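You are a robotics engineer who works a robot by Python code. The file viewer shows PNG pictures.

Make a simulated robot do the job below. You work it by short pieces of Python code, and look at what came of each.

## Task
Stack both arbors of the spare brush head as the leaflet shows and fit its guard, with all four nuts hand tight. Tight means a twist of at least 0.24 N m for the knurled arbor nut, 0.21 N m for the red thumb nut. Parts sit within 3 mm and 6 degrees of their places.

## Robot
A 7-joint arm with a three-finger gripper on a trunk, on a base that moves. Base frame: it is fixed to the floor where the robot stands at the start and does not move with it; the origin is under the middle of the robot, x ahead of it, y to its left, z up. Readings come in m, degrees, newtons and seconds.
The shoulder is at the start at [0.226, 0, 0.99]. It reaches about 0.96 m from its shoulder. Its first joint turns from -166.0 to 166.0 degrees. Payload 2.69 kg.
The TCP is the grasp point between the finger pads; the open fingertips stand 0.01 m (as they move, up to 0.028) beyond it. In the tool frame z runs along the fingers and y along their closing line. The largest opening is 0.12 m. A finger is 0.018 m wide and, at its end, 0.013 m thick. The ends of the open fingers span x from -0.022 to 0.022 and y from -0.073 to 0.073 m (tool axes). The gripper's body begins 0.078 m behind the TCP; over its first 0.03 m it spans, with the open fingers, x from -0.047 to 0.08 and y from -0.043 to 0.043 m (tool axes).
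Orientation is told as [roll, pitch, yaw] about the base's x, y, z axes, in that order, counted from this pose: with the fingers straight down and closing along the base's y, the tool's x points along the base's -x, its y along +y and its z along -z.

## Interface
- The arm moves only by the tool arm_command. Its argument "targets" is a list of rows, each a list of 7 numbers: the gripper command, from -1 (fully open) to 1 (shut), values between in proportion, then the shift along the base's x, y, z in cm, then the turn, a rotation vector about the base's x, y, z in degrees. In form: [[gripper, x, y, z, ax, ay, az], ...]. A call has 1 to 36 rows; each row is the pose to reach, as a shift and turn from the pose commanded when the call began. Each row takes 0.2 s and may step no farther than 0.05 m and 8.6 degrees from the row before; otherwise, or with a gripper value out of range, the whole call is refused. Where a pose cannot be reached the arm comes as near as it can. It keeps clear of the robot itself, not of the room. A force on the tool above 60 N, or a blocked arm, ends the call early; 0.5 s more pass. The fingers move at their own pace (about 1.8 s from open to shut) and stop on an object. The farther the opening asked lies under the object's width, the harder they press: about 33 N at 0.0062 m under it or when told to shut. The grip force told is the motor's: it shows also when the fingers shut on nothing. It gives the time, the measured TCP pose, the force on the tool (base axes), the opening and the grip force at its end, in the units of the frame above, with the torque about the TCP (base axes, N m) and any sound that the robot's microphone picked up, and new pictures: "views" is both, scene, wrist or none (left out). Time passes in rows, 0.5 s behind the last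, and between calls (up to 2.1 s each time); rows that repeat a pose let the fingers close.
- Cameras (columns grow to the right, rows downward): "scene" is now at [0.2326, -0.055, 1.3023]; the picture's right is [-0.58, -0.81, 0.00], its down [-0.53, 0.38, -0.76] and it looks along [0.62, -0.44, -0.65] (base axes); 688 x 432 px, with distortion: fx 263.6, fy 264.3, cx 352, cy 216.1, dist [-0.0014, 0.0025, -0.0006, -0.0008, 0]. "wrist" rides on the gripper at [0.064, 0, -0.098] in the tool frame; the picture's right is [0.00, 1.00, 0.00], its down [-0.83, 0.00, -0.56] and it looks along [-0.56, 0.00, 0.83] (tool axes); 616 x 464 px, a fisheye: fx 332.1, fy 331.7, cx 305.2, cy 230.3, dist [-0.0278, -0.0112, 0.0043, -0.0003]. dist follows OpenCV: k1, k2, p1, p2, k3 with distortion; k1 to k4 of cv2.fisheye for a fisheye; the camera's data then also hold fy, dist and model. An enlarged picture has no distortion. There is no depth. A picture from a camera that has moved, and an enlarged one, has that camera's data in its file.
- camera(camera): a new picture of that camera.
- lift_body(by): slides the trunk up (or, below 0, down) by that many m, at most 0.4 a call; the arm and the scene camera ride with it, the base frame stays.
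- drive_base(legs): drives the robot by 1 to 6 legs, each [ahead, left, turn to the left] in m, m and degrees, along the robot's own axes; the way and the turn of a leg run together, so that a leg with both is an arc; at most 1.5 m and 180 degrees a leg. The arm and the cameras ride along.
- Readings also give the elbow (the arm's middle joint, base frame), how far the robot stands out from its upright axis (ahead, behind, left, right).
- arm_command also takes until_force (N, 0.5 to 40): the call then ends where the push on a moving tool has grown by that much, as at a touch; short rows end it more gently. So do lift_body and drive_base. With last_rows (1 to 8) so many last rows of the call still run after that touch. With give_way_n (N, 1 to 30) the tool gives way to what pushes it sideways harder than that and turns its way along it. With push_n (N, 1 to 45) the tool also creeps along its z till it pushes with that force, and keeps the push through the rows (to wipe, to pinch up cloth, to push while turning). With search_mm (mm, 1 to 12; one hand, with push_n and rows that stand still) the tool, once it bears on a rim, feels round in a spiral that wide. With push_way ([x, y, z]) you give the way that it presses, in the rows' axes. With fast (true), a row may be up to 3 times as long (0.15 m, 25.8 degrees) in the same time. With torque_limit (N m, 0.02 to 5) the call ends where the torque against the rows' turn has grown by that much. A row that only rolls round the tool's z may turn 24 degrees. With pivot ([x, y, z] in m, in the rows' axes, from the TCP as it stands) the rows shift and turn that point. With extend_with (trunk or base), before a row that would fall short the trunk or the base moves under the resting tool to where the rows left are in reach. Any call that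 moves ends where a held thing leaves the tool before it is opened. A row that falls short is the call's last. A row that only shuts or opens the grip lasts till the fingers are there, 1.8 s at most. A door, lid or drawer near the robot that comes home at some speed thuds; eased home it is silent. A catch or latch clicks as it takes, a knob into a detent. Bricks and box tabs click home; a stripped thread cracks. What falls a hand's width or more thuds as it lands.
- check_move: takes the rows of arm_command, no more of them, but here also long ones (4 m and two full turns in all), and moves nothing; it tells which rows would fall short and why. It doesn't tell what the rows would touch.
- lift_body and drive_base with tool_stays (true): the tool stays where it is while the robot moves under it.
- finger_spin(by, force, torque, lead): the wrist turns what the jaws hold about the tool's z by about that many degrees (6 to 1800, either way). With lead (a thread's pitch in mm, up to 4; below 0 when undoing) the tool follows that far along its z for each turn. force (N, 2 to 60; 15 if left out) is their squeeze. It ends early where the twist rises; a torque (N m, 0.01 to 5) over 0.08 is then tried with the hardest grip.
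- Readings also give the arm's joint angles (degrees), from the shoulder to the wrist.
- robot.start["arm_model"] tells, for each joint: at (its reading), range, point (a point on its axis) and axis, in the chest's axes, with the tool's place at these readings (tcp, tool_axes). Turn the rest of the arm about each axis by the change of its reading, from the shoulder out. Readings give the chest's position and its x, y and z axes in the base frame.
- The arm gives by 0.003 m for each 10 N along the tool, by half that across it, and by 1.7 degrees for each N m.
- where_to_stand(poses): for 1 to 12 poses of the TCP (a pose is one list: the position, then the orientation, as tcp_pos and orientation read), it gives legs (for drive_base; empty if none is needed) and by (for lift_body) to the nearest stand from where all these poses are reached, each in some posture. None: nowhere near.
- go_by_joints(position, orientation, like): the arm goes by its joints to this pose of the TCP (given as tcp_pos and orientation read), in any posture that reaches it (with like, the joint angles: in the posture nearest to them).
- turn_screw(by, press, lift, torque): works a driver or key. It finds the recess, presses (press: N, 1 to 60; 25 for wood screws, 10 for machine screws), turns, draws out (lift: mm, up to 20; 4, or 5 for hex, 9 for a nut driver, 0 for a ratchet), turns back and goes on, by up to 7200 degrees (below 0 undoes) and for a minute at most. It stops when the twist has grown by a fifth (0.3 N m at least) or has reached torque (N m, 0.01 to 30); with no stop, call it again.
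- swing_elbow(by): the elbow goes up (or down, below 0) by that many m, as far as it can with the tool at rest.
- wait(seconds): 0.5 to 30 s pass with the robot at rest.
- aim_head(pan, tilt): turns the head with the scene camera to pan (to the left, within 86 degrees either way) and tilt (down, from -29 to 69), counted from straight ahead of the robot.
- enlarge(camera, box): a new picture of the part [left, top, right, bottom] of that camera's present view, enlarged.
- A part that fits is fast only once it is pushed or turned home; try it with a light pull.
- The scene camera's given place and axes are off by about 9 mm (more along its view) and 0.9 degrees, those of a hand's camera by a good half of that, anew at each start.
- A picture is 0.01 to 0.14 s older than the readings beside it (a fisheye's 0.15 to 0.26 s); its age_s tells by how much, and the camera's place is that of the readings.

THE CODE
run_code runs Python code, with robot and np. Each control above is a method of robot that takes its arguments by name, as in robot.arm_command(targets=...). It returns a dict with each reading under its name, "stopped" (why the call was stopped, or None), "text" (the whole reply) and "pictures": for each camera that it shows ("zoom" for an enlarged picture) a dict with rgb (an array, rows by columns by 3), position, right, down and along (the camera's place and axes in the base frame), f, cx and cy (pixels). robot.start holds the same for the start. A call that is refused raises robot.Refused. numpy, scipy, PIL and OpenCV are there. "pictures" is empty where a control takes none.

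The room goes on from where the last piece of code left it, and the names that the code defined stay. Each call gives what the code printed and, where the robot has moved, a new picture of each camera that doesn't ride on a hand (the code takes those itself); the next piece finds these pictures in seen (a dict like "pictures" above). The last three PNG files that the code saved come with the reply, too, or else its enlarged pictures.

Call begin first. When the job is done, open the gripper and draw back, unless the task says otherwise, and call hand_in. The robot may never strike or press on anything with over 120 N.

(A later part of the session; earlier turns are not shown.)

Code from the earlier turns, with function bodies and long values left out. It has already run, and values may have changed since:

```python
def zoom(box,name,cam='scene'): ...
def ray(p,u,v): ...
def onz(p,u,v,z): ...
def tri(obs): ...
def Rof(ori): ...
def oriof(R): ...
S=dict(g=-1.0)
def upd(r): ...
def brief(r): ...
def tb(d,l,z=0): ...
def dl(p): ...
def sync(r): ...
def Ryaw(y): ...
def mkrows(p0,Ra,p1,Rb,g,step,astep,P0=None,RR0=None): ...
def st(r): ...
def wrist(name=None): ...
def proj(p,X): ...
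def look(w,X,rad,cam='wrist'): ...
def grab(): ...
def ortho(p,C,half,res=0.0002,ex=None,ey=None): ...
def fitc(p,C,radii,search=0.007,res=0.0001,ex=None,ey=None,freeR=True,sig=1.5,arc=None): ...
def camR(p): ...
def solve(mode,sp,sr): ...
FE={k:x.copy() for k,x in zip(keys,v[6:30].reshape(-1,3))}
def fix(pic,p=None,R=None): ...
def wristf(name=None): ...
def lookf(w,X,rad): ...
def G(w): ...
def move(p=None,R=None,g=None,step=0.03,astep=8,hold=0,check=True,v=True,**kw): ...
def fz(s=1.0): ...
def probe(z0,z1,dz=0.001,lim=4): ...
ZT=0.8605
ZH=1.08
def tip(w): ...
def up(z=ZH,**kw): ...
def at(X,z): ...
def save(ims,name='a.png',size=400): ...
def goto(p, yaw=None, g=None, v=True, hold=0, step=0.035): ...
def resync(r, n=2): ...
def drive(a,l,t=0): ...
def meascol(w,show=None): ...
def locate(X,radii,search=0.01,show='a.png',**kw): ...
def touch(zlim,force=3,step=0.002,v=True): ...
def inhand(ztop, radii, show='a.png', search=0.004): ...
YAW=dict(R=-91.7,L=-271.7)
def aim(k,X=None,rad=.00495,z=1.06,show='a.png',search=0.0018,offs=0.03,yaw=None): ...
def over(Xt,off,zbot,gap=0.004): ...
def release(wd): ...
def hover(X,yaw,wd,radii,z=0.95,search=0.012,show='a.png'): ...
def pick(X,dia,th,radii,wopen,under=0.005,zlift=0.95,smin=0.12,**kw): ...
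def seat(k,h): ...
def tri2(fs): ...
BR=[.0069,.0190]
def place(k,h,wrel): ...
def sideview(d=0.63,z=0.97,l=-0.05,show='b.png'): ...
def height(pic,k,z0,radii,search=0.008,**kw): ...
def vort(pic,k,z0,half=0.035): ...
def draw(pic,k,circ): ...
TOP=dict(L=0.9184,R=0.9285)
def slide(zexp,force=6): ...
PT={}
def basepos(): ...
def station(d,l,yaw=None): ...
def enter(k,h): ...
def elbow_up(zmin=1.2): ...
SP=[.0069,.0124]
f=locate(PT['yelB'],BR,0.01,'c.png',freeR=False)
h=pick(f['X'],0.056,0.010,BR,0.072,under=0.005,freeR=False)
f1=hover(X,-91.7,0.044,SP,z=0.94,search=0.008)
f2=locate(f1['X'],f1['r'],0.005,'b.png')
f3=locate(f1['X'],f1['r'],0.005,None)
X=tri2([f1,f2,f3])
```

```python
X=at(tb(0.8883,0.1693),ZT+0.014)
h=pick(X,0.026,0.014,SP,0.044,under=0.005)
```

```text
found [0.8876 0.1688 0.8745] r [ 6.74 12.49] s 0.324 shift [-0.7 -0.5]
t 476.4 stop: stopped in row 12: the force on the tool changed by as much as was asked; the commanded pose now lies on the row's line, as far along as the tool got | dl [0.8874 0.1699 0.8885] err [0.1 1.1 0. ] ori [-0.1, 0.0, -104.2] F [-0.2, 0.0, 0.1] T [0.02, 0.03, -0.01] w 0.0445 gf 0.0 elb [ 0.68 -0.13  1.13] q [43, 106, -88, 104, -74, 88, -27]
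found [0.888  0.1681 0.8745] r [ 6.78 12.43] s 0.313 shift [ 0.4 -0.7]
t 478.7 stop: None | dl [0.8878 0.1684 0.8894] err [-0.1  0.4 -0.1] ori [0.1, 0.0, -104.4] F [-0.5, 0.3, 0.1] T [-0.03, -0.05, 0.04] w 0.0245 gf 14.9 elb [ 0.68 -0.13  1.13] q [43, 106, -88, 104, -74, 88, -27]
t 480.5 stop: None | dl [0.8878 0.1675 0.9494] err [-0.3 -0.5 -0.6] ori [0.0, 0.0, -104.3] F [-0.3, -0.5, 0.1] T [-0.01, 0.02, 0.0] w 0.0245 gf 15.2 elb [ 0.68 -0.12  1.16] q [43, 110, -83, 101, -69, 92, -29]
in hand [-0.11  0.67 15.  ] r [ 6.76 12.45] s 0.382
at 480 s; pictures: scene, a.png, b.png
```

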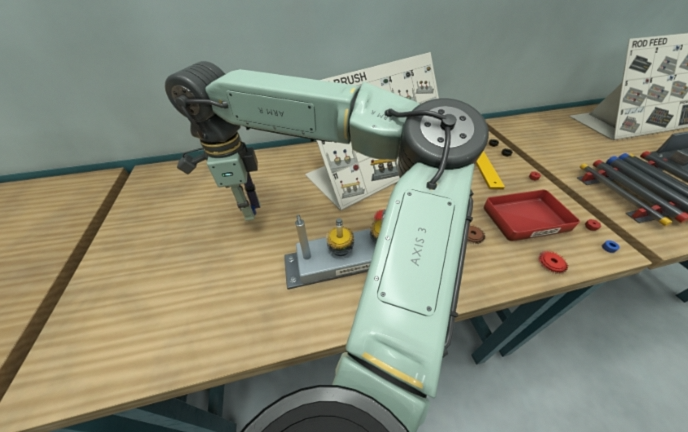

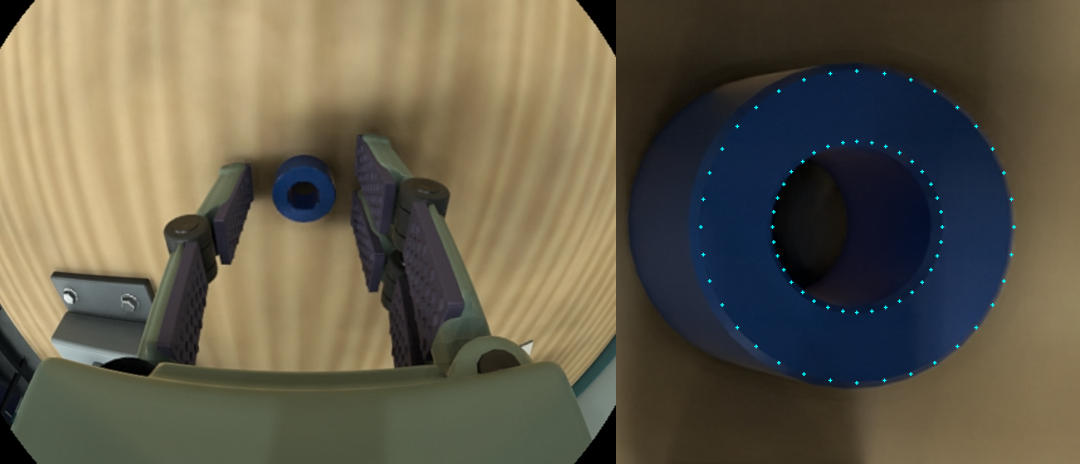

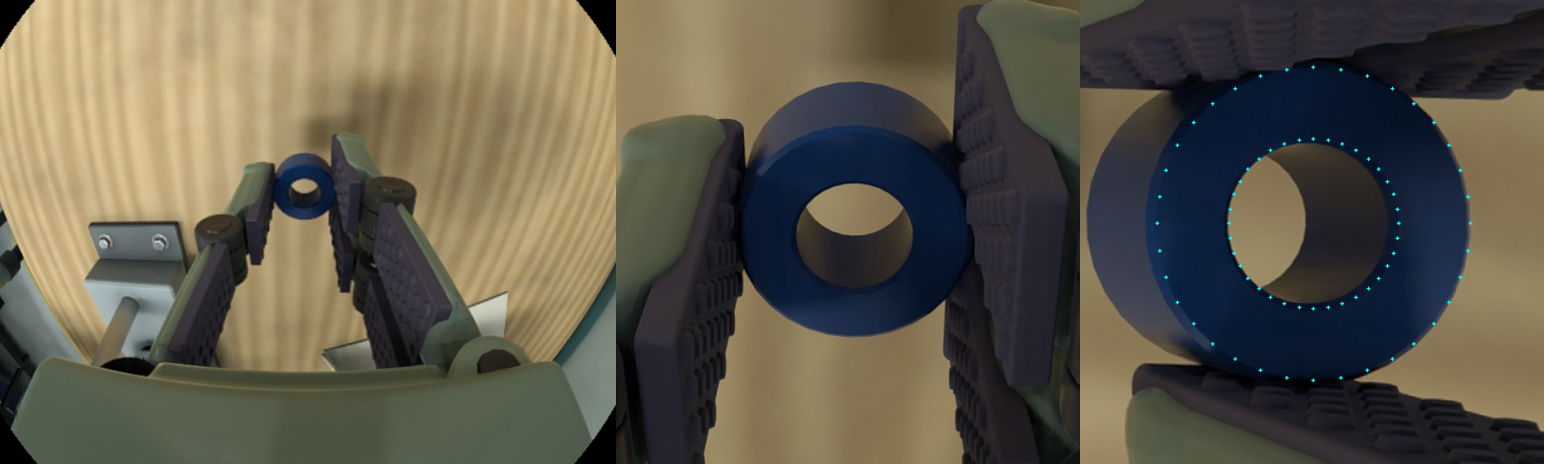

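```python
place('L',h,0.040)
```

```text
t 484.6 stop: None | dl [ 0.748  -0.0354  1.0592] err [-0.5  1.2 -0.8] ori [0.0, 0.0, -104.4] F [-0.9, 0.2, 0.0] T [-0.01, 0.01, 0.0] w 0.0245 gf 15.1 elb [ 0.48 -0.24  1.16] q [81, 109, -58, 115, -58, 108, -44]
tip [ 0.7497 -0.0066  0.9896] shift [ 0.05 -0.17] s 0.419
in hand [-0.14  0.63 15.  ] r [ 6.81 12.45] s 0.399
entered mm 12.0 [0.4, 1.2, 0.3]
 stop at 0.9743 [0.1, -0.9, 0.1]
seat z 0.9743 expected 0.9754
in hand [-0.    0.68 15.  ] r [ 7.01 12.39] s 0.252
seat err mm -1.1
t 495.2 stop: None | dl [ 0.7492 -0.0069  1.0797] err [-0.1 -0.6 -0.3] ori [0.1, 0.0, -104.3] F [-0.4, 0.8, -1.1] T [0.01, 0.02, 0.0] w 0.0396 gf 0.0 elb [ 0.5  -0.23  1.18] q [78, 112, -57, 113, -55, 108, -41]
TOP {'L': 0.9604, 'R': 0.9465}
at 495 s; pictures: scene, a.png, b.png, c.png
```

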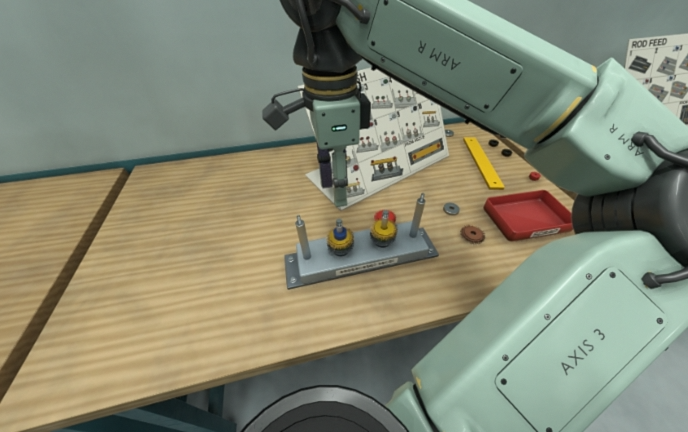

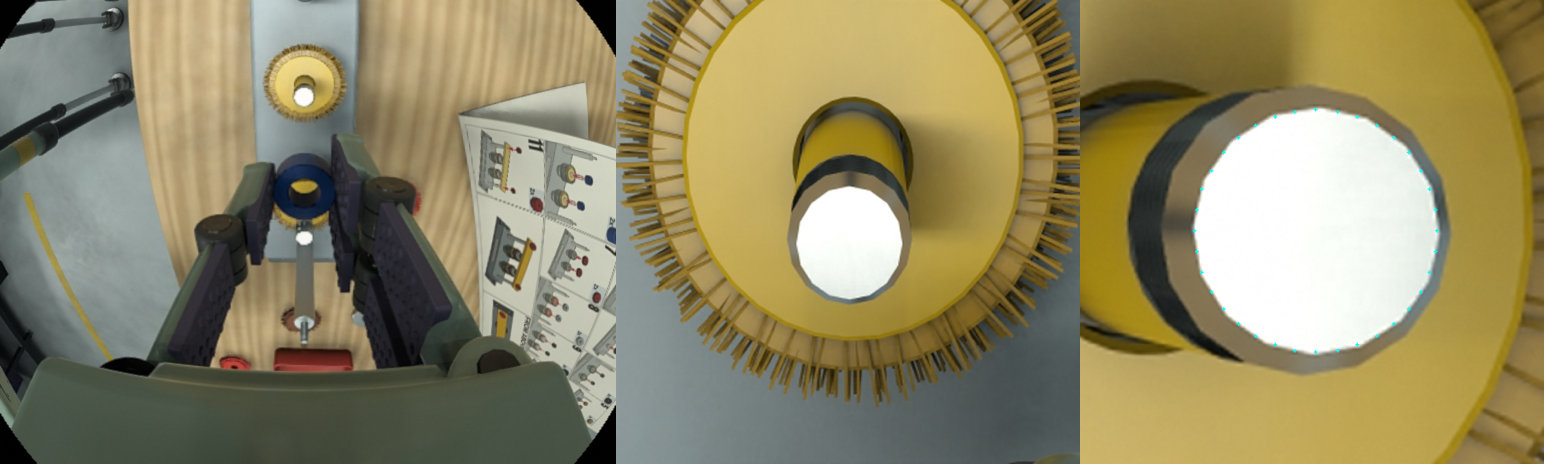

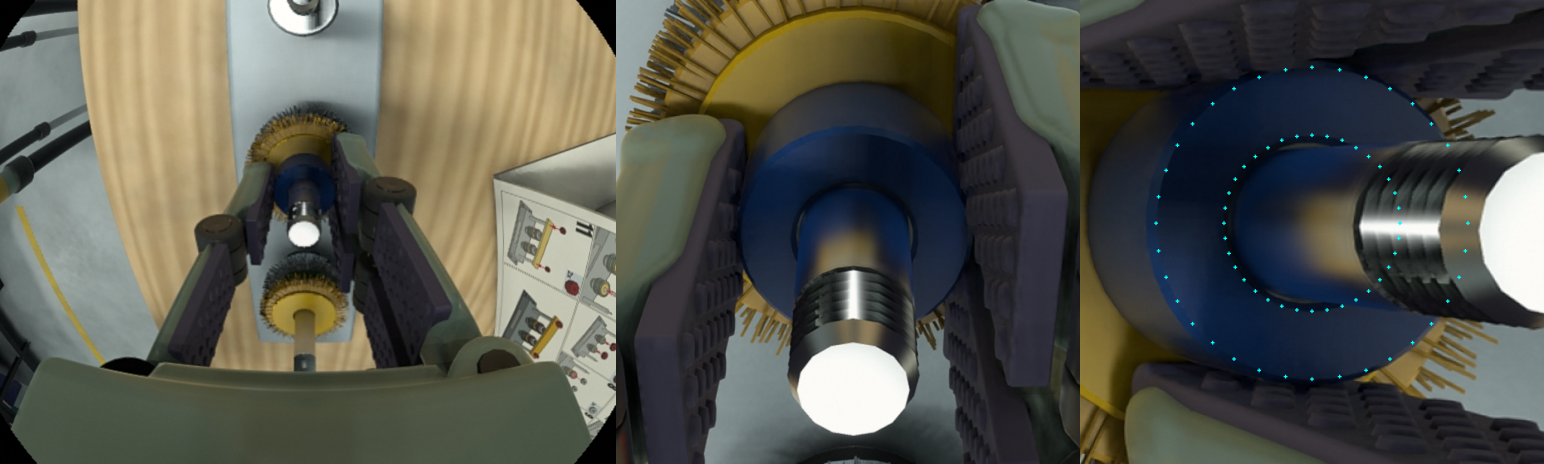

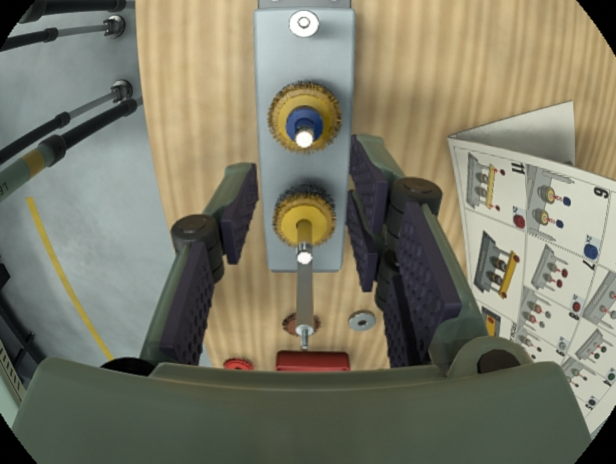

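```python
station(0.12,-0.32,-135)
X=at(PT['bluB'],ZT+0.014)
f=hover(X,-180,0.044,SP,z=0.95,search=0.012,show='c.png')
h=pick(f['X'],0.026,0.014,SP,0.044,under=0.005)
```

```text
drive stop: None base (array([ 0.1112, -0.3213]), -13.0) tcp [ 0.6337 -0.3203  1.0805] [   0.2857   -0.3    -147.5   ] w 0.0396
t 508.0 stop: None | dl [ 0.6168 -0.591   0.9495] err [ 1.1 -0.2 -0.5] ori [-0.1, 0.0, 167.3] F [-0.9, 0.0, -0.5] T [-0.01, 0.0, 0.0] w 0.0437 gf 0.0 elb [ 0.26 -0.66  1.13] q [108, 104, -73, 121, -69, 97, 16]
found [ 0.6152 -0.5883  0.8745] r [ 6.81 12.65] s 0.368 shift [-0.4  2.7]
found [ 0.6162 -0.5894  0.8745] r [ 6.83 12.56] s 0.338 shift [ 1.  -1.1]
t 512.8 stop: stopped in row 12: the force on the tool changed by as much as was asked; the commanded pose now lies on the row's line, as far along as the tool got | dl [ 0.6171 -0.5899  0.8876] err [ 0.8 -0.7  0. ] ori [-0.1, 0.0, 167.4] F [-0.4, 0.1, -0.1] T [0.0, -0.05, -0.03] w 0.0437 gf 0.0 elb [ 0.26 -0.67  1.1 ] q [108, 101, -80, 125, -76, 92, 18]
found [ 0.6166 -0.5895  0.8745] r [ 6.83 12.41] s 0.33 shift [ 0.3 -0.1]
t 515.0 stop: None | dl [ 0.6171 -0.5897  0.8887] err [ 0.5 -0.3  0.1] ori [-0.1, 0.0, 167.4] F [0.8, 0.2, -0.4] T [-0.03, 0.0, -0.01] w 0.0239 gf 12.8 elb [ 0.26 -0.67  1.1 ] q [108, 101, -80, 125, -76, 92, 18]
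t 516.7 stop: None | dl [ 0.6172 -0.5884  0.9504] err [0.9 0.9 0.4] ori [-0.1, 0.0, 167.4] F [-1.3, 1.3, -0.4] T [0.04, -0.02, 0.01] w 0.0239 gf 12.8 elb [ 0.27 -0.66  1.13] q [108, 105, -72, 121, -68, 97, 16]
in hand [-0.1  -0.08 15.  ] r [ 6.81 12.51] s 0.424
at 517 s; pictures: scene, c.png, a.png, b.png
```

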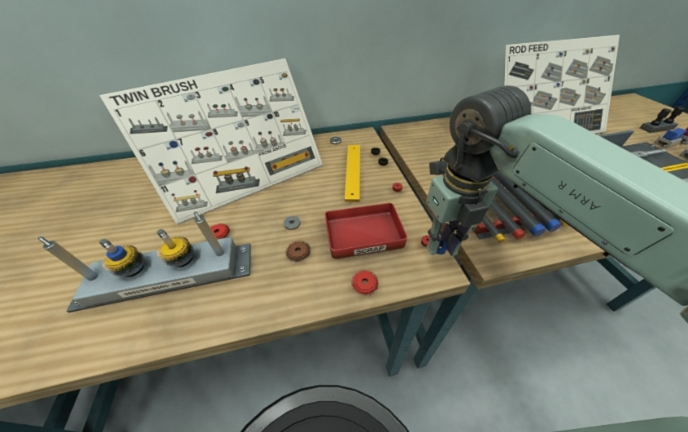

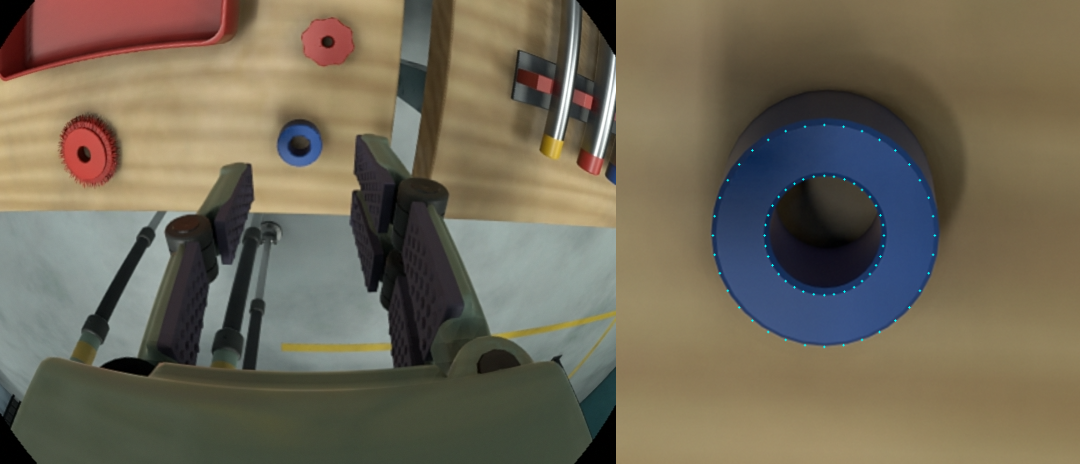

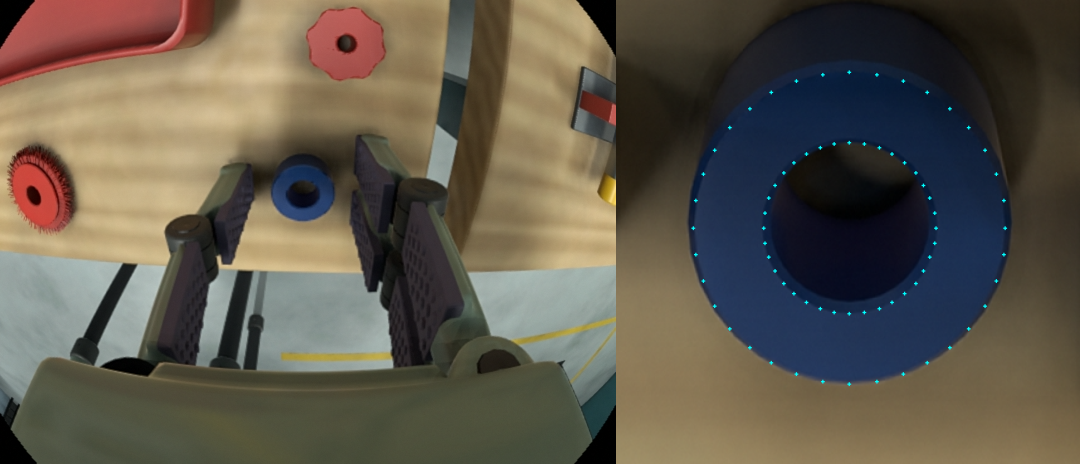

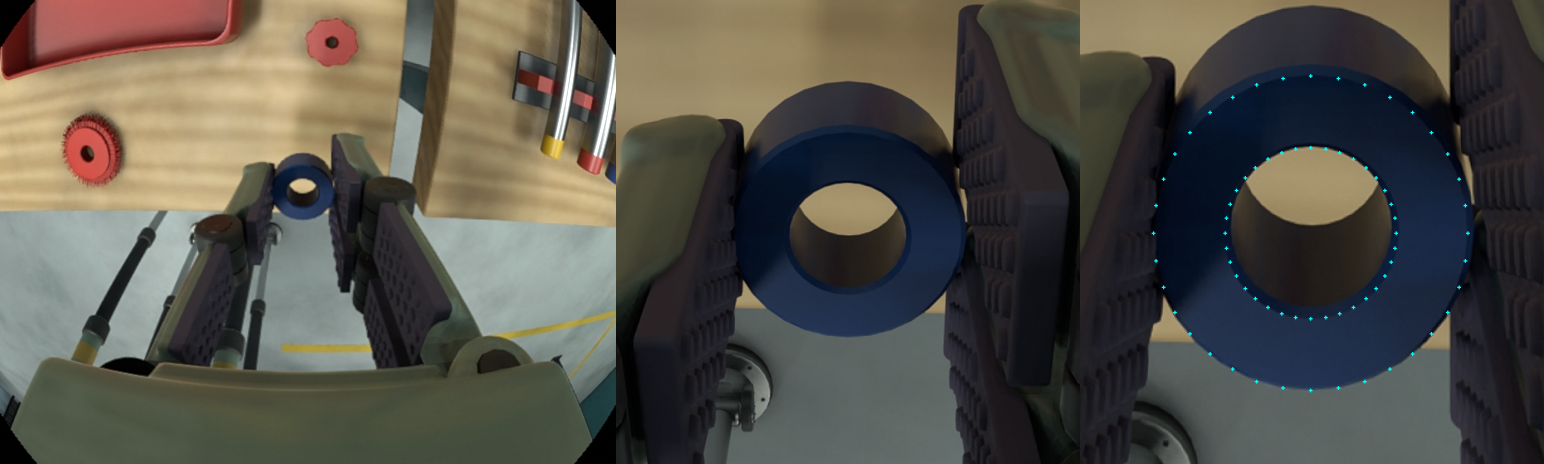

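```python
place('R',h,0.040)
```

```text
t 522.1 stop: None | dl [ 0.7468 -0.127   1.0595] err [ 0.4 -1.3 -0.5] ori [-0.1, 0.1, -104.0] F [0.5, -0.7, -0.3] T [0.0, -0.01, -0.01] w 0.0239 gf 12.2 elb [ 0.63 -0.45  1.2 ] q [31, 116, -71, 99, -60, 103, -13]
tip [ 0.7467 -0.0948  0.9896] shift [-0.34  1.03] s 0.417
in hand [-0.07 -0.07 15.  ] r [ 6.8  12.45] s 0.395
entered mm 12.0 [0.4, -0.5, -1.0]
seat z 0.9715 expected 0.9755
in hand [ 0.11 -0.07 15.  ] r [ 6.99 12.38] s 0.264
seat err mm -4.0
Traceback (most recent call last):
  File "code61", line 1, in <module>
    place('R',h,0.040)
    ~~~~~^^^^^^^^^^^^^
  File "code36", line 5, in place
    assert abs(err)<0.0022,'not seated'
           ^^^^^^^^^^^^^^^
AssertionError: not seated
at 530 s; pictures: scene, a.png, b.png
```

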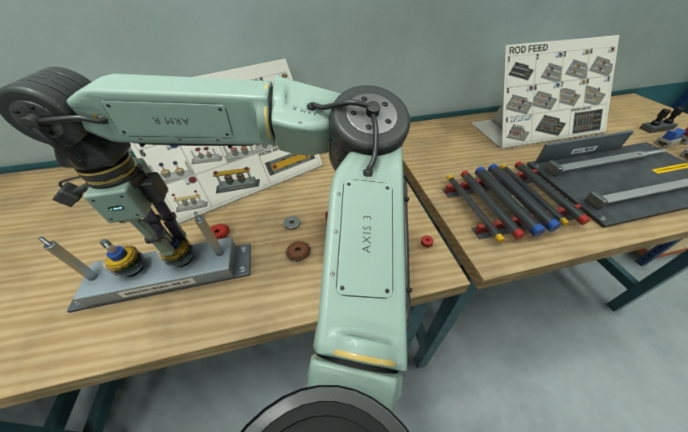

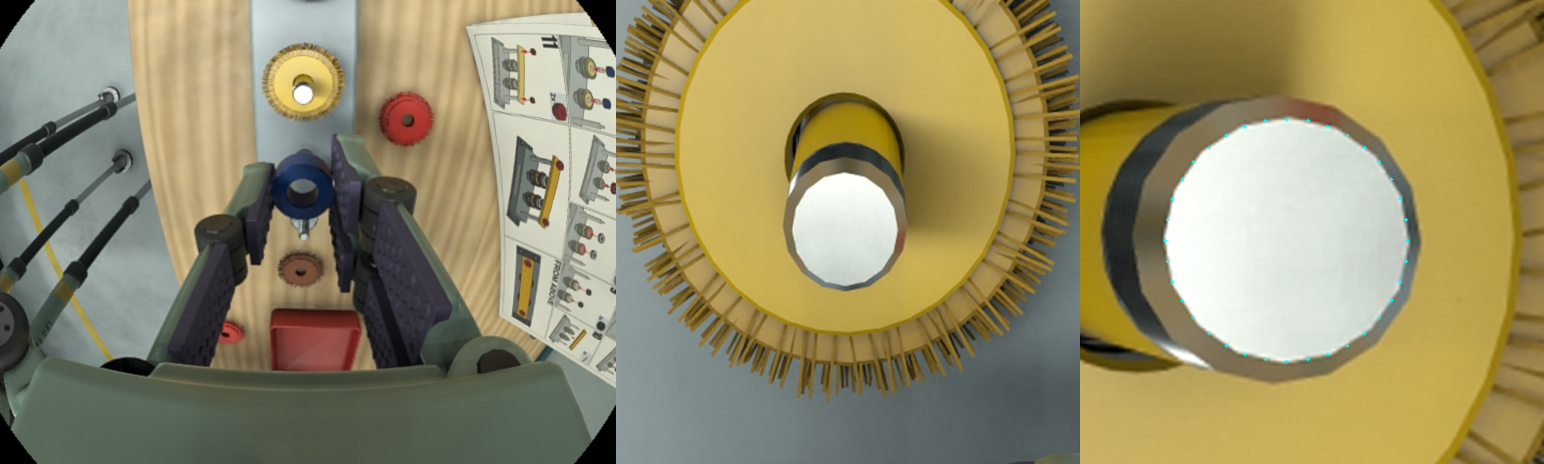

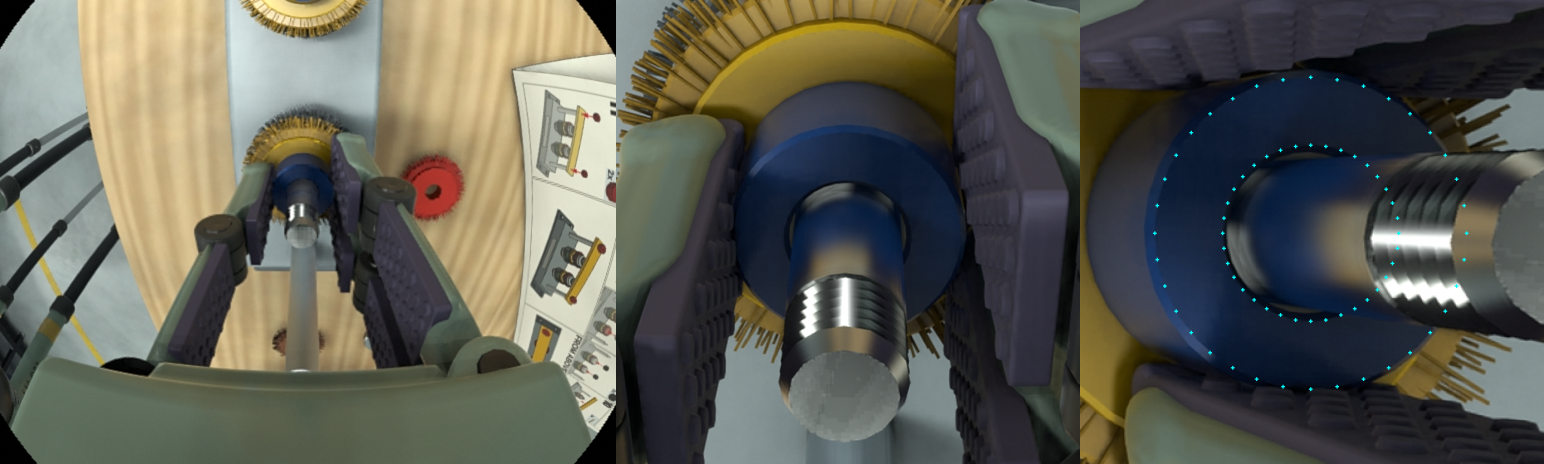

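```python
r=robot.wait(seconds=1);st(r)
for i in range(3):
    r=up(S['p'][2]+0.001,hold=4)
```

```text
t 530.6 stop: None | dl [ 0.7464 -0.0954  0.9746] err [-0.5 -0.4  3.1] ori [0.0, 0.1, -104.0] F [-0.5, -0.3, 4.6] T [-0.02, -0.02, 0.02] w 0.0239 gf 12.4 elb [ 0.65 -0.44  1.16] q [27, 111, -79, 104, -67, 95, -8]
t 531.7 stop: None | dl [ 0.7465 -0.0953  0.9746] err [-0.4 -0.3  2.1] ori [0.1, -0.1, -104.2] F [-2.3, -2.4, 2.5] T [-0.03, 0.01, 0.0] w 0.0239 gf 13.0 elb [ 0.65 -0.44  1.17] q [27, 111, -79, 104, -67, 95, -8]
t 532.8 stop: None | dl [ 0.7465 -0.0953  0.9746] err [-0.4 -0.3  1.1] ori [0.0, 0.0, -104.1] F [-0.8, 0.3, 0.2] T [-0.03, 0.04, 0.05] w 0.0239 gf 12.8 elb [ 0.66 -0.44  1.16] q [27, 111, -79, 104, -67, 95, -8]
t 533.9 stop: None | dl [ 0.7481 -0.0946  0.9748] err [1.4 0.  0.3] ori [-0.1, -0.1, -104.1] F [-1.0, -3.7, -1.5] T [-0.06, 0.02, 0.03] w 0.0239 gf 13.0 elb [ 0.65 -0.44  1.16] q [27, 111, -79, 104, -67, 95, -8]
at 534 s; pictures: scene
```

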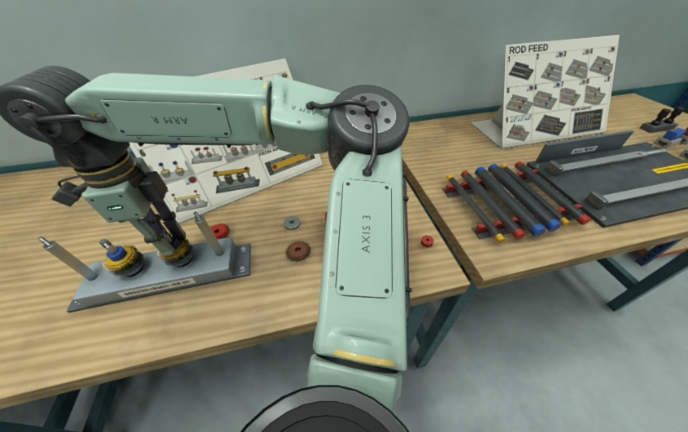

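```python
release(0.040);TOP['R']=0.9604
def seat(k,h):
    slide(TOP[k]+h['zb'])
    err=S['r']['tcp_pos'][2]-(TOP[k]+h['zb']);print('measured z',S['r']['tcp_pos'][2],S['r']['force'])
    inhand(h['zb']-h['th'],h['radii'],'b.png')
    return err
resync(S['r'],4) if False else None
f=hover(PT['redF'],-180,0.072,BR,z=0.95,search=0.012,show='c.png')
h=pick(f['X'],0.056,0.010,BR,0.072,under=0.005,freeR=False)
```

```text
t 536.8 stop: None | dl [ 0.7469 -0.0942  1.0788] err [ 0.3  0.6 -1.2] ori [-0.1, -0.1, -104.1] F [-0.8, 0.3, 0.2] T [0.03, 0.01, 0.02] w 0.0396 gf 0.1 elb [ 0.64 -0.42  1.21] q [25, 118, -72, 93, -60, 104, -12]
t 541.1 stop: None | dl [ 0.6206 -0.4426  0.9506] err [-0.6 -0.2  0.6] ori [-0.1, 0.1, 167.2] F [0.0, -0.6, -0.4] T [0.03, 0.02, 0.0] w 0.0716 gf 0.0 elb [ 0.35 -0.67  1.12] q [94, 102, -66, 135, -64, 98, 45]
found [ 0.6202 -0.4386  0.8705] r [ 6.95 19.17] s 0.467 shift [-0.9  3.7]
found [ 0.6192 -0.4388  0.8705] r [ 6.9 19. ] s 0.343 shift [-1.  -0.2]
t 545.5 stop: stopped in row 10: the force on the tool changed by as much as was asked; the commanded pose now lies on the row's line, as far along as the tool got | dl [ 0.6201 -0.4393  0.8853] err [ 0.8 -0.7  0. ] ori [-0.1, 0.1, 167.2] F [0.1, -0.4, 0.8] T [0.02, 0.01, 0.02] w 0.0716 gf 0.1 elb [ 0.35 -0.68  1.09] q [94, 98, -74, 140, -73, 94, 47]
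found [ 0.6198 -0.4389  0.8705] r [ 6.9 19. ] s 0.268 shift [ 0.6 -0. ]
t 547.9 stop: None | dl [ 0.6202 -0.4388  0.8894] err [0.3 0.  0.4] ori [0.0, 0.1, 167.2] F [0.1, 0.2, 0.3] T [0.01, -0.03, 0.04] w 0.0551 gf 18.9 elb [ 0.35 -0.68  1.09] q [94, 98, -74, 139, -72, 94, 47]
t 549.6 stop: None | dl [ 0.6201 -0.44    0.9512] err [ 0.  -1.2  1.2] ori [0.0, 0.1, 167.2] F [0.3, -0.2, -0.7] T [0.02, -0.01, 0.01] w 0.0551 gf 18.4 elb [ 0.35 -0.67  1.12] q [94, 103, -65, 135, -63, 98, 46]
in hand [ 0.33 -0.04 18.2 ] r [ 6.96 19.06] s 0.365
at 550 s; pictures: scene, c.png, a.png, b.png
```

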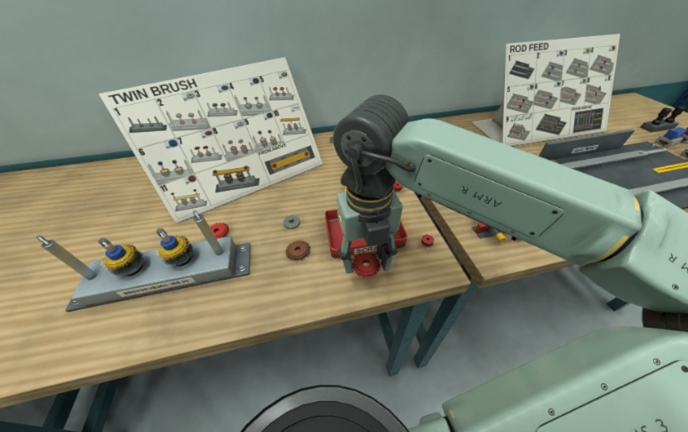

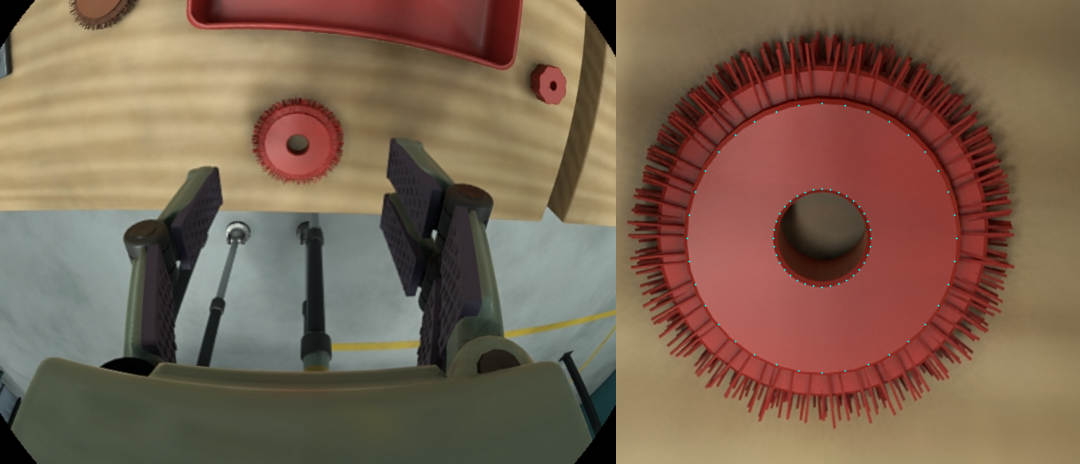

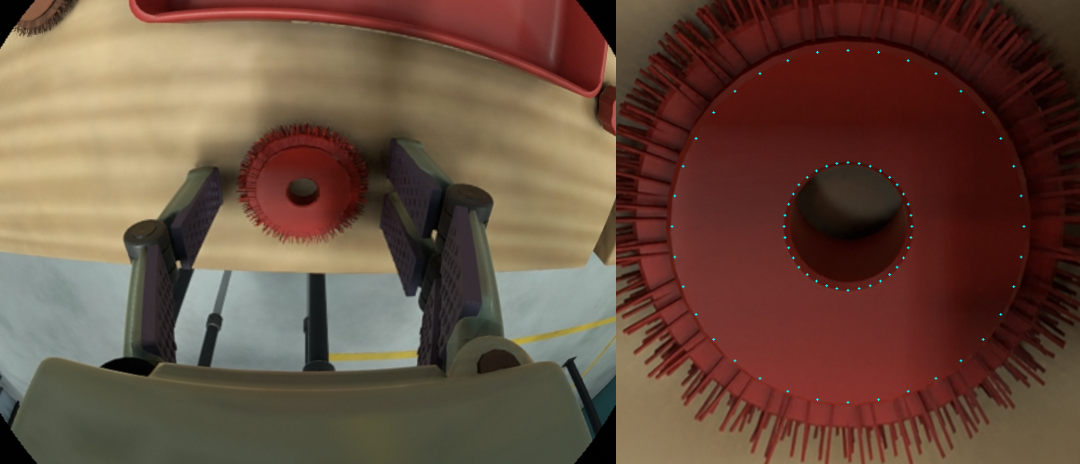

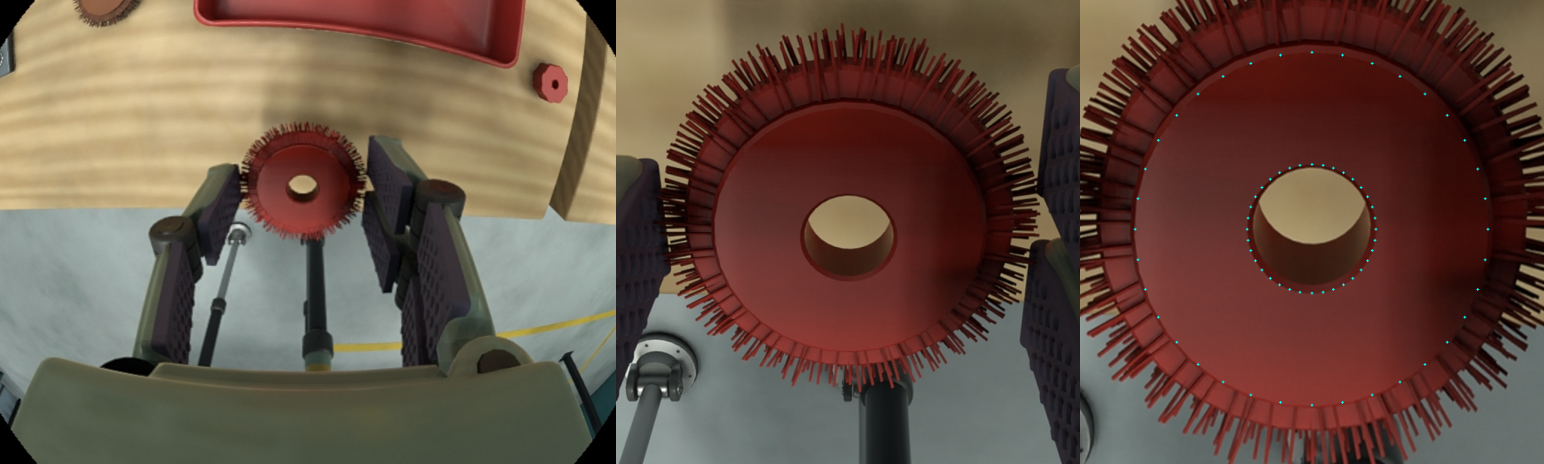

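```python
place('R',h,0.070)
```

```text
t 554.5 stop: None | dl [ 0.7451 -0.1247  1.0599] err [-0.7  1.3 -0.1] ori [0.1, 0.1, -104.4] F [-0.1, 0.1, -1.1] T [-0.01, 0.01, 0.01] w 0.0551 gf 19.0 elb [ 0.64 -0.45  1.18] q [30, 114, -68, 99, -63, 106, -11]
tip [ 0.7466 -0.0968  0.9896] shift [-0.4  -0.99] s 0.401
in hand [ 0.13 -0.11 18.2 ] r [ 6.78 19.19] s 0.33
entered mm 12.0 [2.5, 1.8, 0.6]
 stop at 1.0062 [0.4, 1.0, -0.8]
 stop at 1.0064 [0.1, 1.0, -0.2]
seat z 1.0064 expected 0.9886
measured z 1.0064 [0.1, 1.0, -0.2]
in hand [ 0.24 -0.03 18.2 ] r [ 6.9  19.07] s 0.382
seat err mm 17.8
Traceback (most recent call last):
  File "code64", line 1, in <module>
    place('R',h,0.070)
    ~~~~~^^^^^^^^^^^^^
  File "code36", line 5, in place
    assert abs(err)<0.0022,'not seated'
           ^^^^^^^^^^^^^^^
AssertionError: not seated
at 561 s; pictures: scene, a.png, b.png
```

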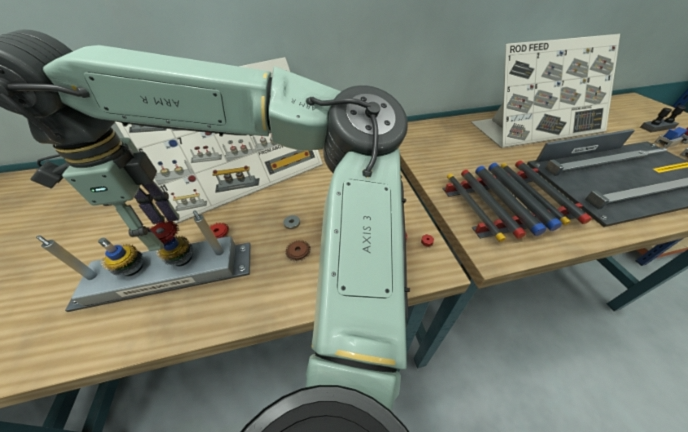

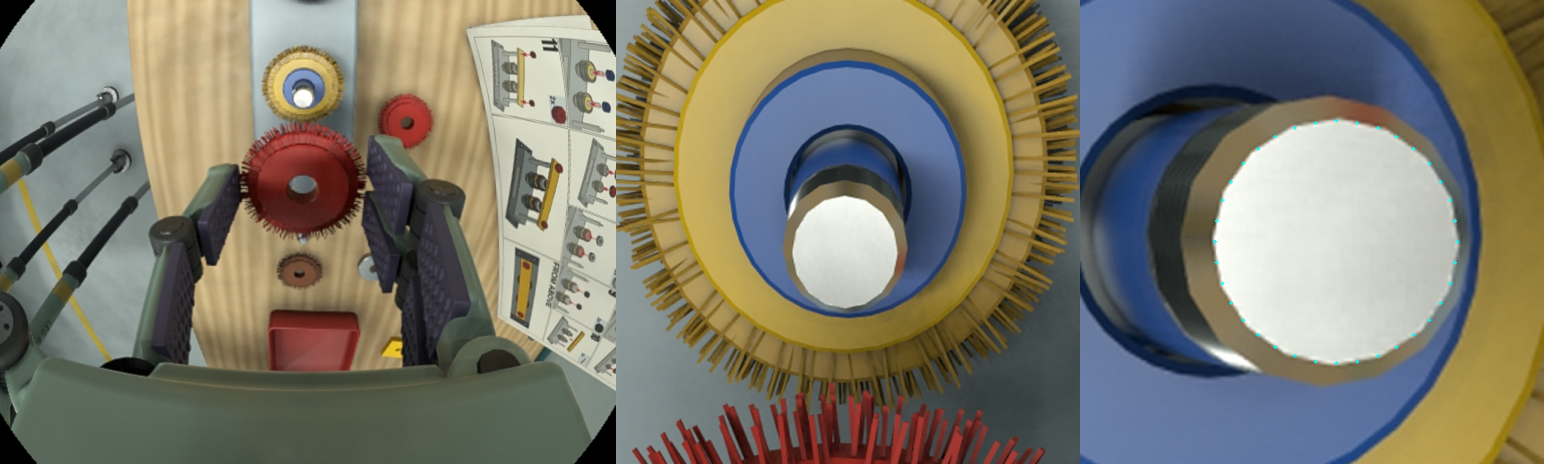

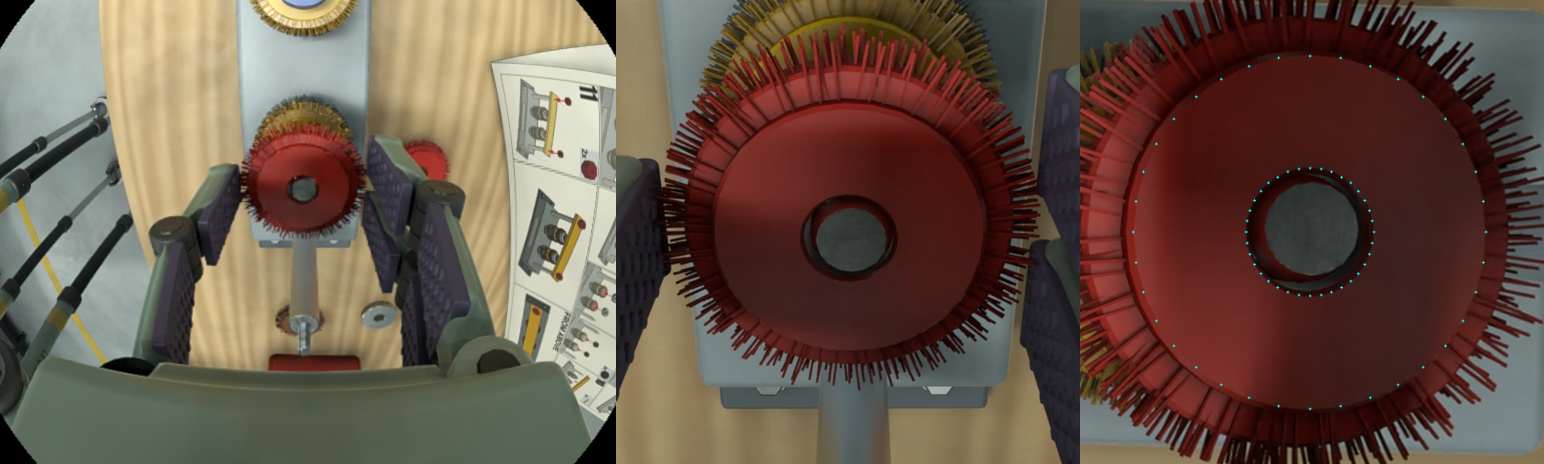

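```python
move(S['p']+np.array([0.00033,0.00024,0.001]),hold=3)
r=touch(1.000,force=7,step=0.001)
```

```text
t 561.7 stop: None | dl [ 0.7477 -0.0962  1.0064] err [ 0.7  0.1 -1. ] ori [0.3, 0.3, -104.5] F [2.0, 1.7, 0.2] T [0.05, 0.0, 0.03] w 0.0551 gf 18.8 elb [ 0.66 -0.44  1.17] q [26, 110, -74, 102, -66, 100, -8]
t 563.5 stop: None | dl [ 0.7471 -0.0959  1.0002] err [0.2 0.5 0.2] ori [0.3, 0.1, -104.5] F [0.6, 1.3, 0.6] T [0.0, 0.0, 0.02] w 0.0551 gf 18.8 elb [ 0.66 -0.44  1.16] q [26, 110, -74, 102, -67, 100, -8]
at 564 s; pictures: scene
```

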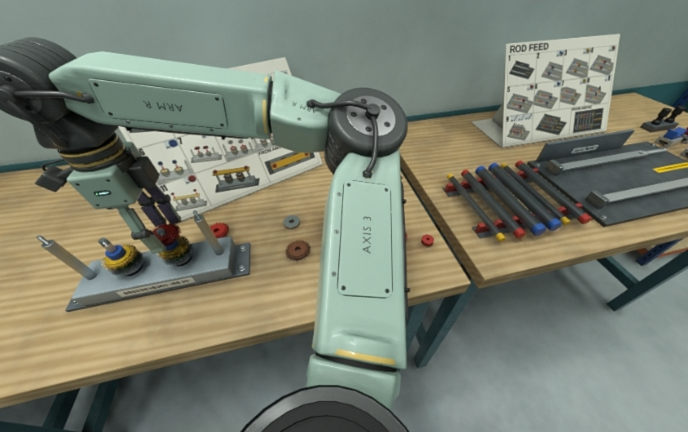

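```python
def finish(k,h,wrel):
    err=seat(k,h);print('seat err mm',round(err*1000,1))
    assert abs(err)<0.0022,'not seated'
    release(wrel);TOP[k]+=h['th'];print('TOP',TOP)
finish('R',h,0.070)
X=at(FE['redB'],ZT+0.01)
goto(at(X,ZH),-20,g=G(0.072),hold=2)
f=locate(X,BR,0.006,'c.png',freeR=False)
```

```text
stop at 0.9891 [1.3, 1.6, 0.6]
seat z 0.9891 expected 0.9886
measured z 0.9891 [1.3, 1.6, 0.6]
in hand [ 0.25  0.01 18.2 ] r [ 6.99 19.15] s 0.3
seat err mm 0.5
t 568.8 stop: None | dl [ 0.747  -0.097   1.0795] err [-0.1 -0.5 -0.5] ori [0.2, 0.2, -104.5] F [0.2, -0.3, 0.7] T [-0.02, 0.04, 0.08] w 0.0705 gf 0.0 elb [ 0.65 -0.42  1.19] q [25, 116, -69, 94, -62, 106, -10]
TOP {'L': 0.9604, 'R': 0.9704}
t 571.2 stop: None | dl [ 0.8441 -0.1418  1.0793] err [ 1.1 -1.2 -0.7] ori [-0.1, 0.2, -32.7] F [0.3, -0.7, 0.7] T [0.0, -0.03, 0.02] w 0.0716 gf 0.1 elb [ 0.66 -0.42  1.17] q [23, 112, -72, 77, -71, 112, -98]
found [ 0.8425 -0.1411  0.8705] r [ 6.9 19. ] s 0.298 shift [-0.3 -0.2]
at 571 s; pictures: scene, b.png, c.png
```

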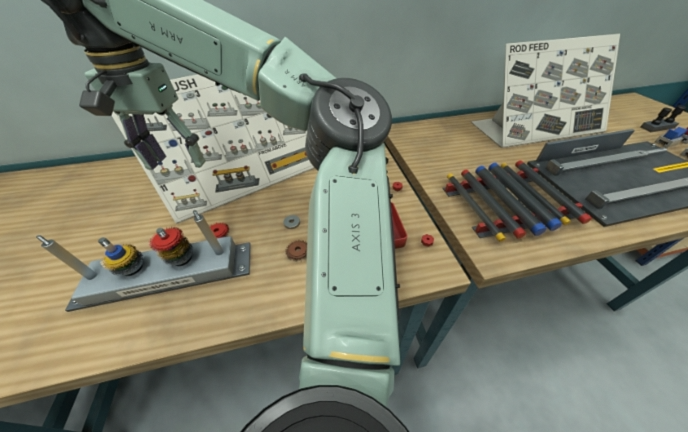

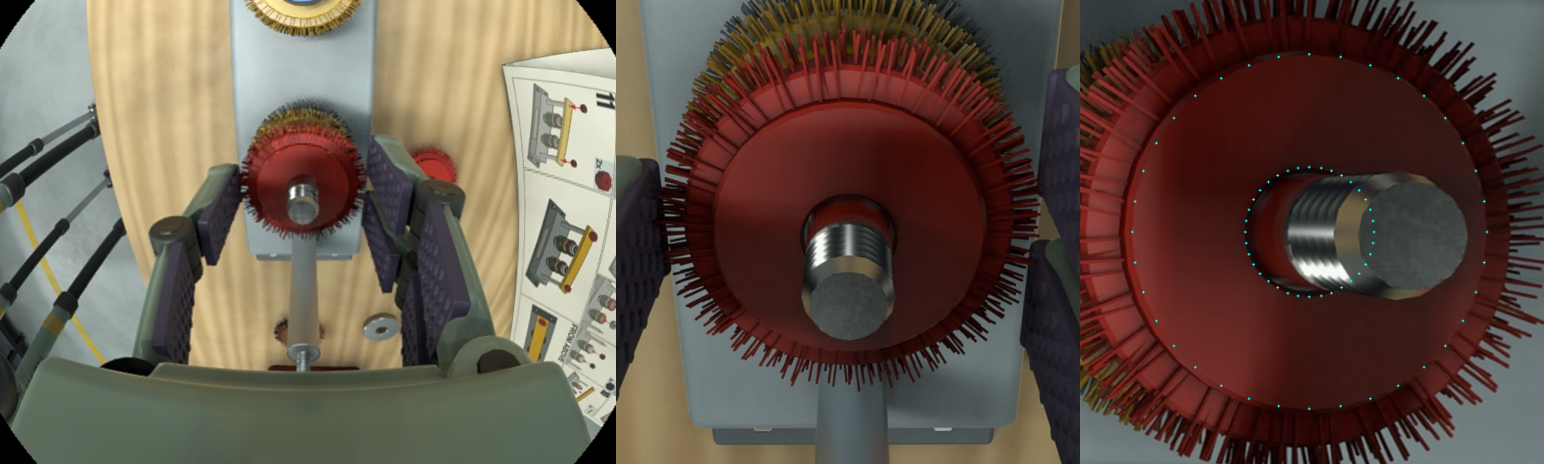

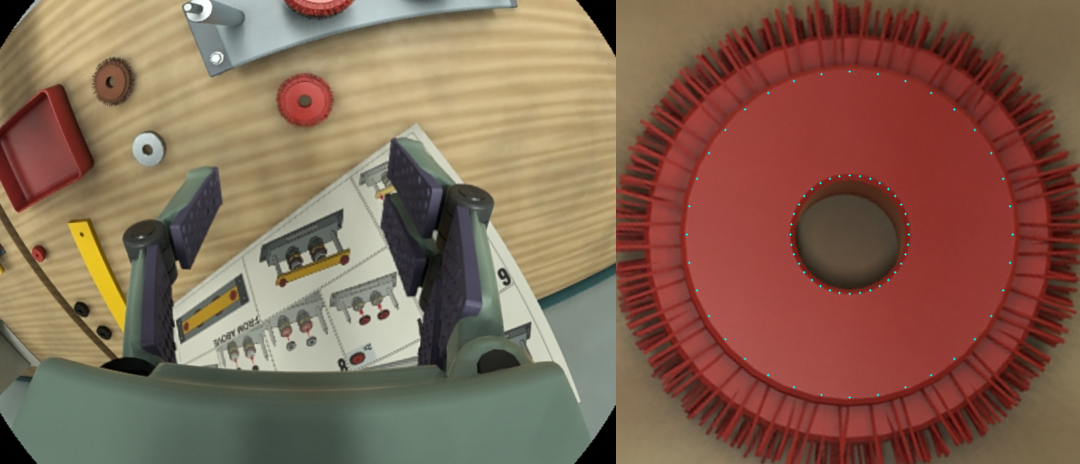

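```python
X=f['X'];goto(at(X,ZH),-180,v=False)
r=move(at(X,0.94),step=0.005,until_force=5,hold=1)
zoom([120,120,300,290],'c.png');w=wristf('a.png')
```

```text
t 581.5 stop: None | dl [ 0.8419 -0.1418  0.9382] err [-0.7 -0.5 -1.8] ori [0.0, 0.2, 167.5] F [0.9, -0.7, -0.8] T [-0.01, -0.01, -0.02] w 0.0716 gf 0.0 elb [ 0.66 -0.45  1.15] q [28, 110, -87, 92, -70, 92, 64]
at 582 s; pictures: scene, c.png, a.png
```

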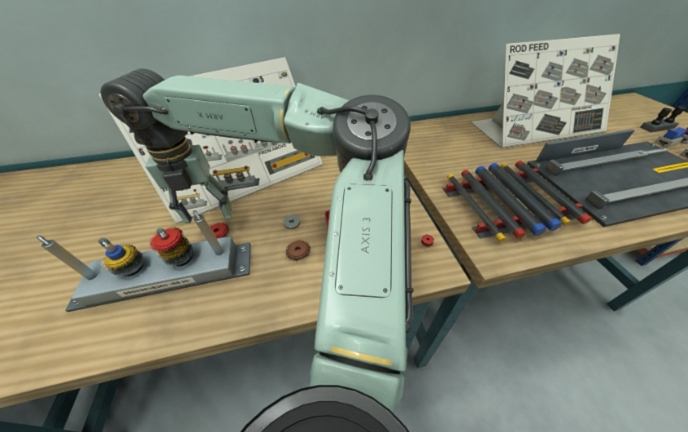

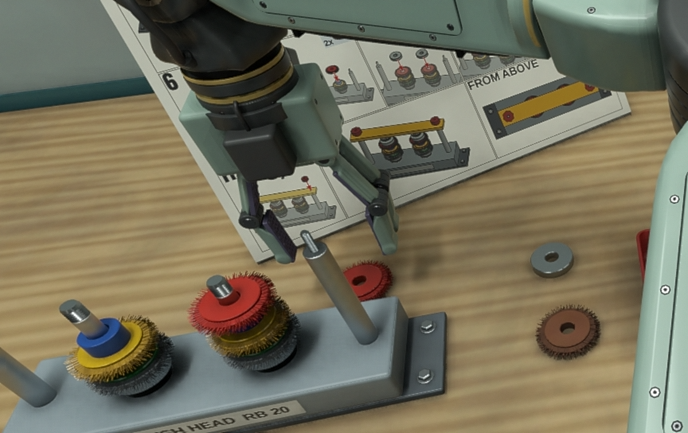

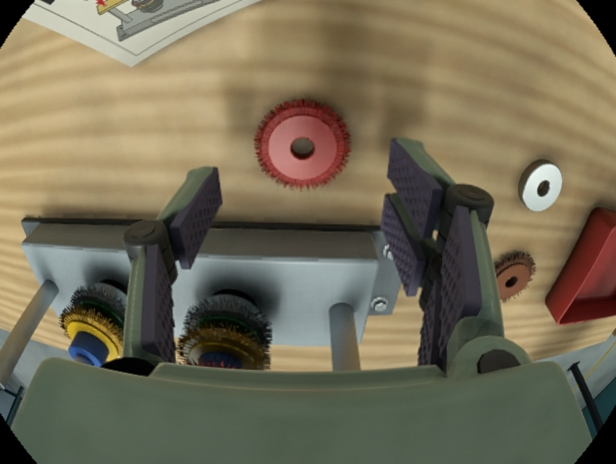

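```python
r=move(at(X,0.905),step=0.004,until_force=4,hold=1);assert not r['stopped']
h=pick(X,0.056,0.010,BR,0.072,under=0.005,freeR=False)
```

```text
t 583.7 stop: None | dl [ 0.8435 -0.141   0.9018] err [ 1.  -0.1 -3.2] ori [0.0, 0.1, 167.5] F [-0.6, -0.1, 0.1] T [0.02, 0.0, -0.02] w 0.0716 gf 0.0 elb [ 0.66 -0.45  1.13] q [28, 107, -90, 94, -73, 89, 65]
found [ 0.8412 -0.14    0.8705] r [ 6.9 19. ] s 0.307 shift [-1.3  1.1]
t 588.2 stop: stopped in row 10: the force on the tool changed by as much as was asked; the commanded pose now lies on the row's line, as far along as the tool got | dl [ 0.8415 -0.1414  0.8862] err [ 0.  -1.5  0. ] ori [0.0, 0.1, 167.5] F [-0.3, -1.2, 0.8] T [0.04, 0.03, -0.02] w 0.0716 gf 0.0 elb [ 0.66 -0.46  1.13] q [28, 106, -91, 95, -74, 87, 66]
found [ 0.8412 -0.1404  0.8705] r [ 6.9 19. ] s 0.265 shift [ 0.1 -0.4]
t 590.5 stop: None | dl [ 0.8427 -0.1411  0.888 ] err [ 1.3 -0.9 -1.9] ori [0.0, 0.2, 167.5] F [-0.3, -0.6, -0.6] T [0.0, 0.01, -0.01] w 0.0549 gf 17.3 elb [ 0.66 -0.46  1.13] q [28, 107, -91, 95, -74, 88, 66]
t 592.3 stop: None | dl [ 0.8416 -0.1411  0.9495] err [ 0.2 -0.7 -0.5] ori [0.0, 0.1, 167.6] F [0.2, -0.7, -0.7] T [-0.01, 0.01, -0.03] w 0.0549 gf 17.6 elb [ 0.65 -0.45  1.16] q [28, 111, -87, 92, -69, 92, 64]
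in hand [ 0.75  0.42 18.2 ] r [ 6.91 19.23] s 0.421
at 592 s; pictures: scene, a.png, b.png
```

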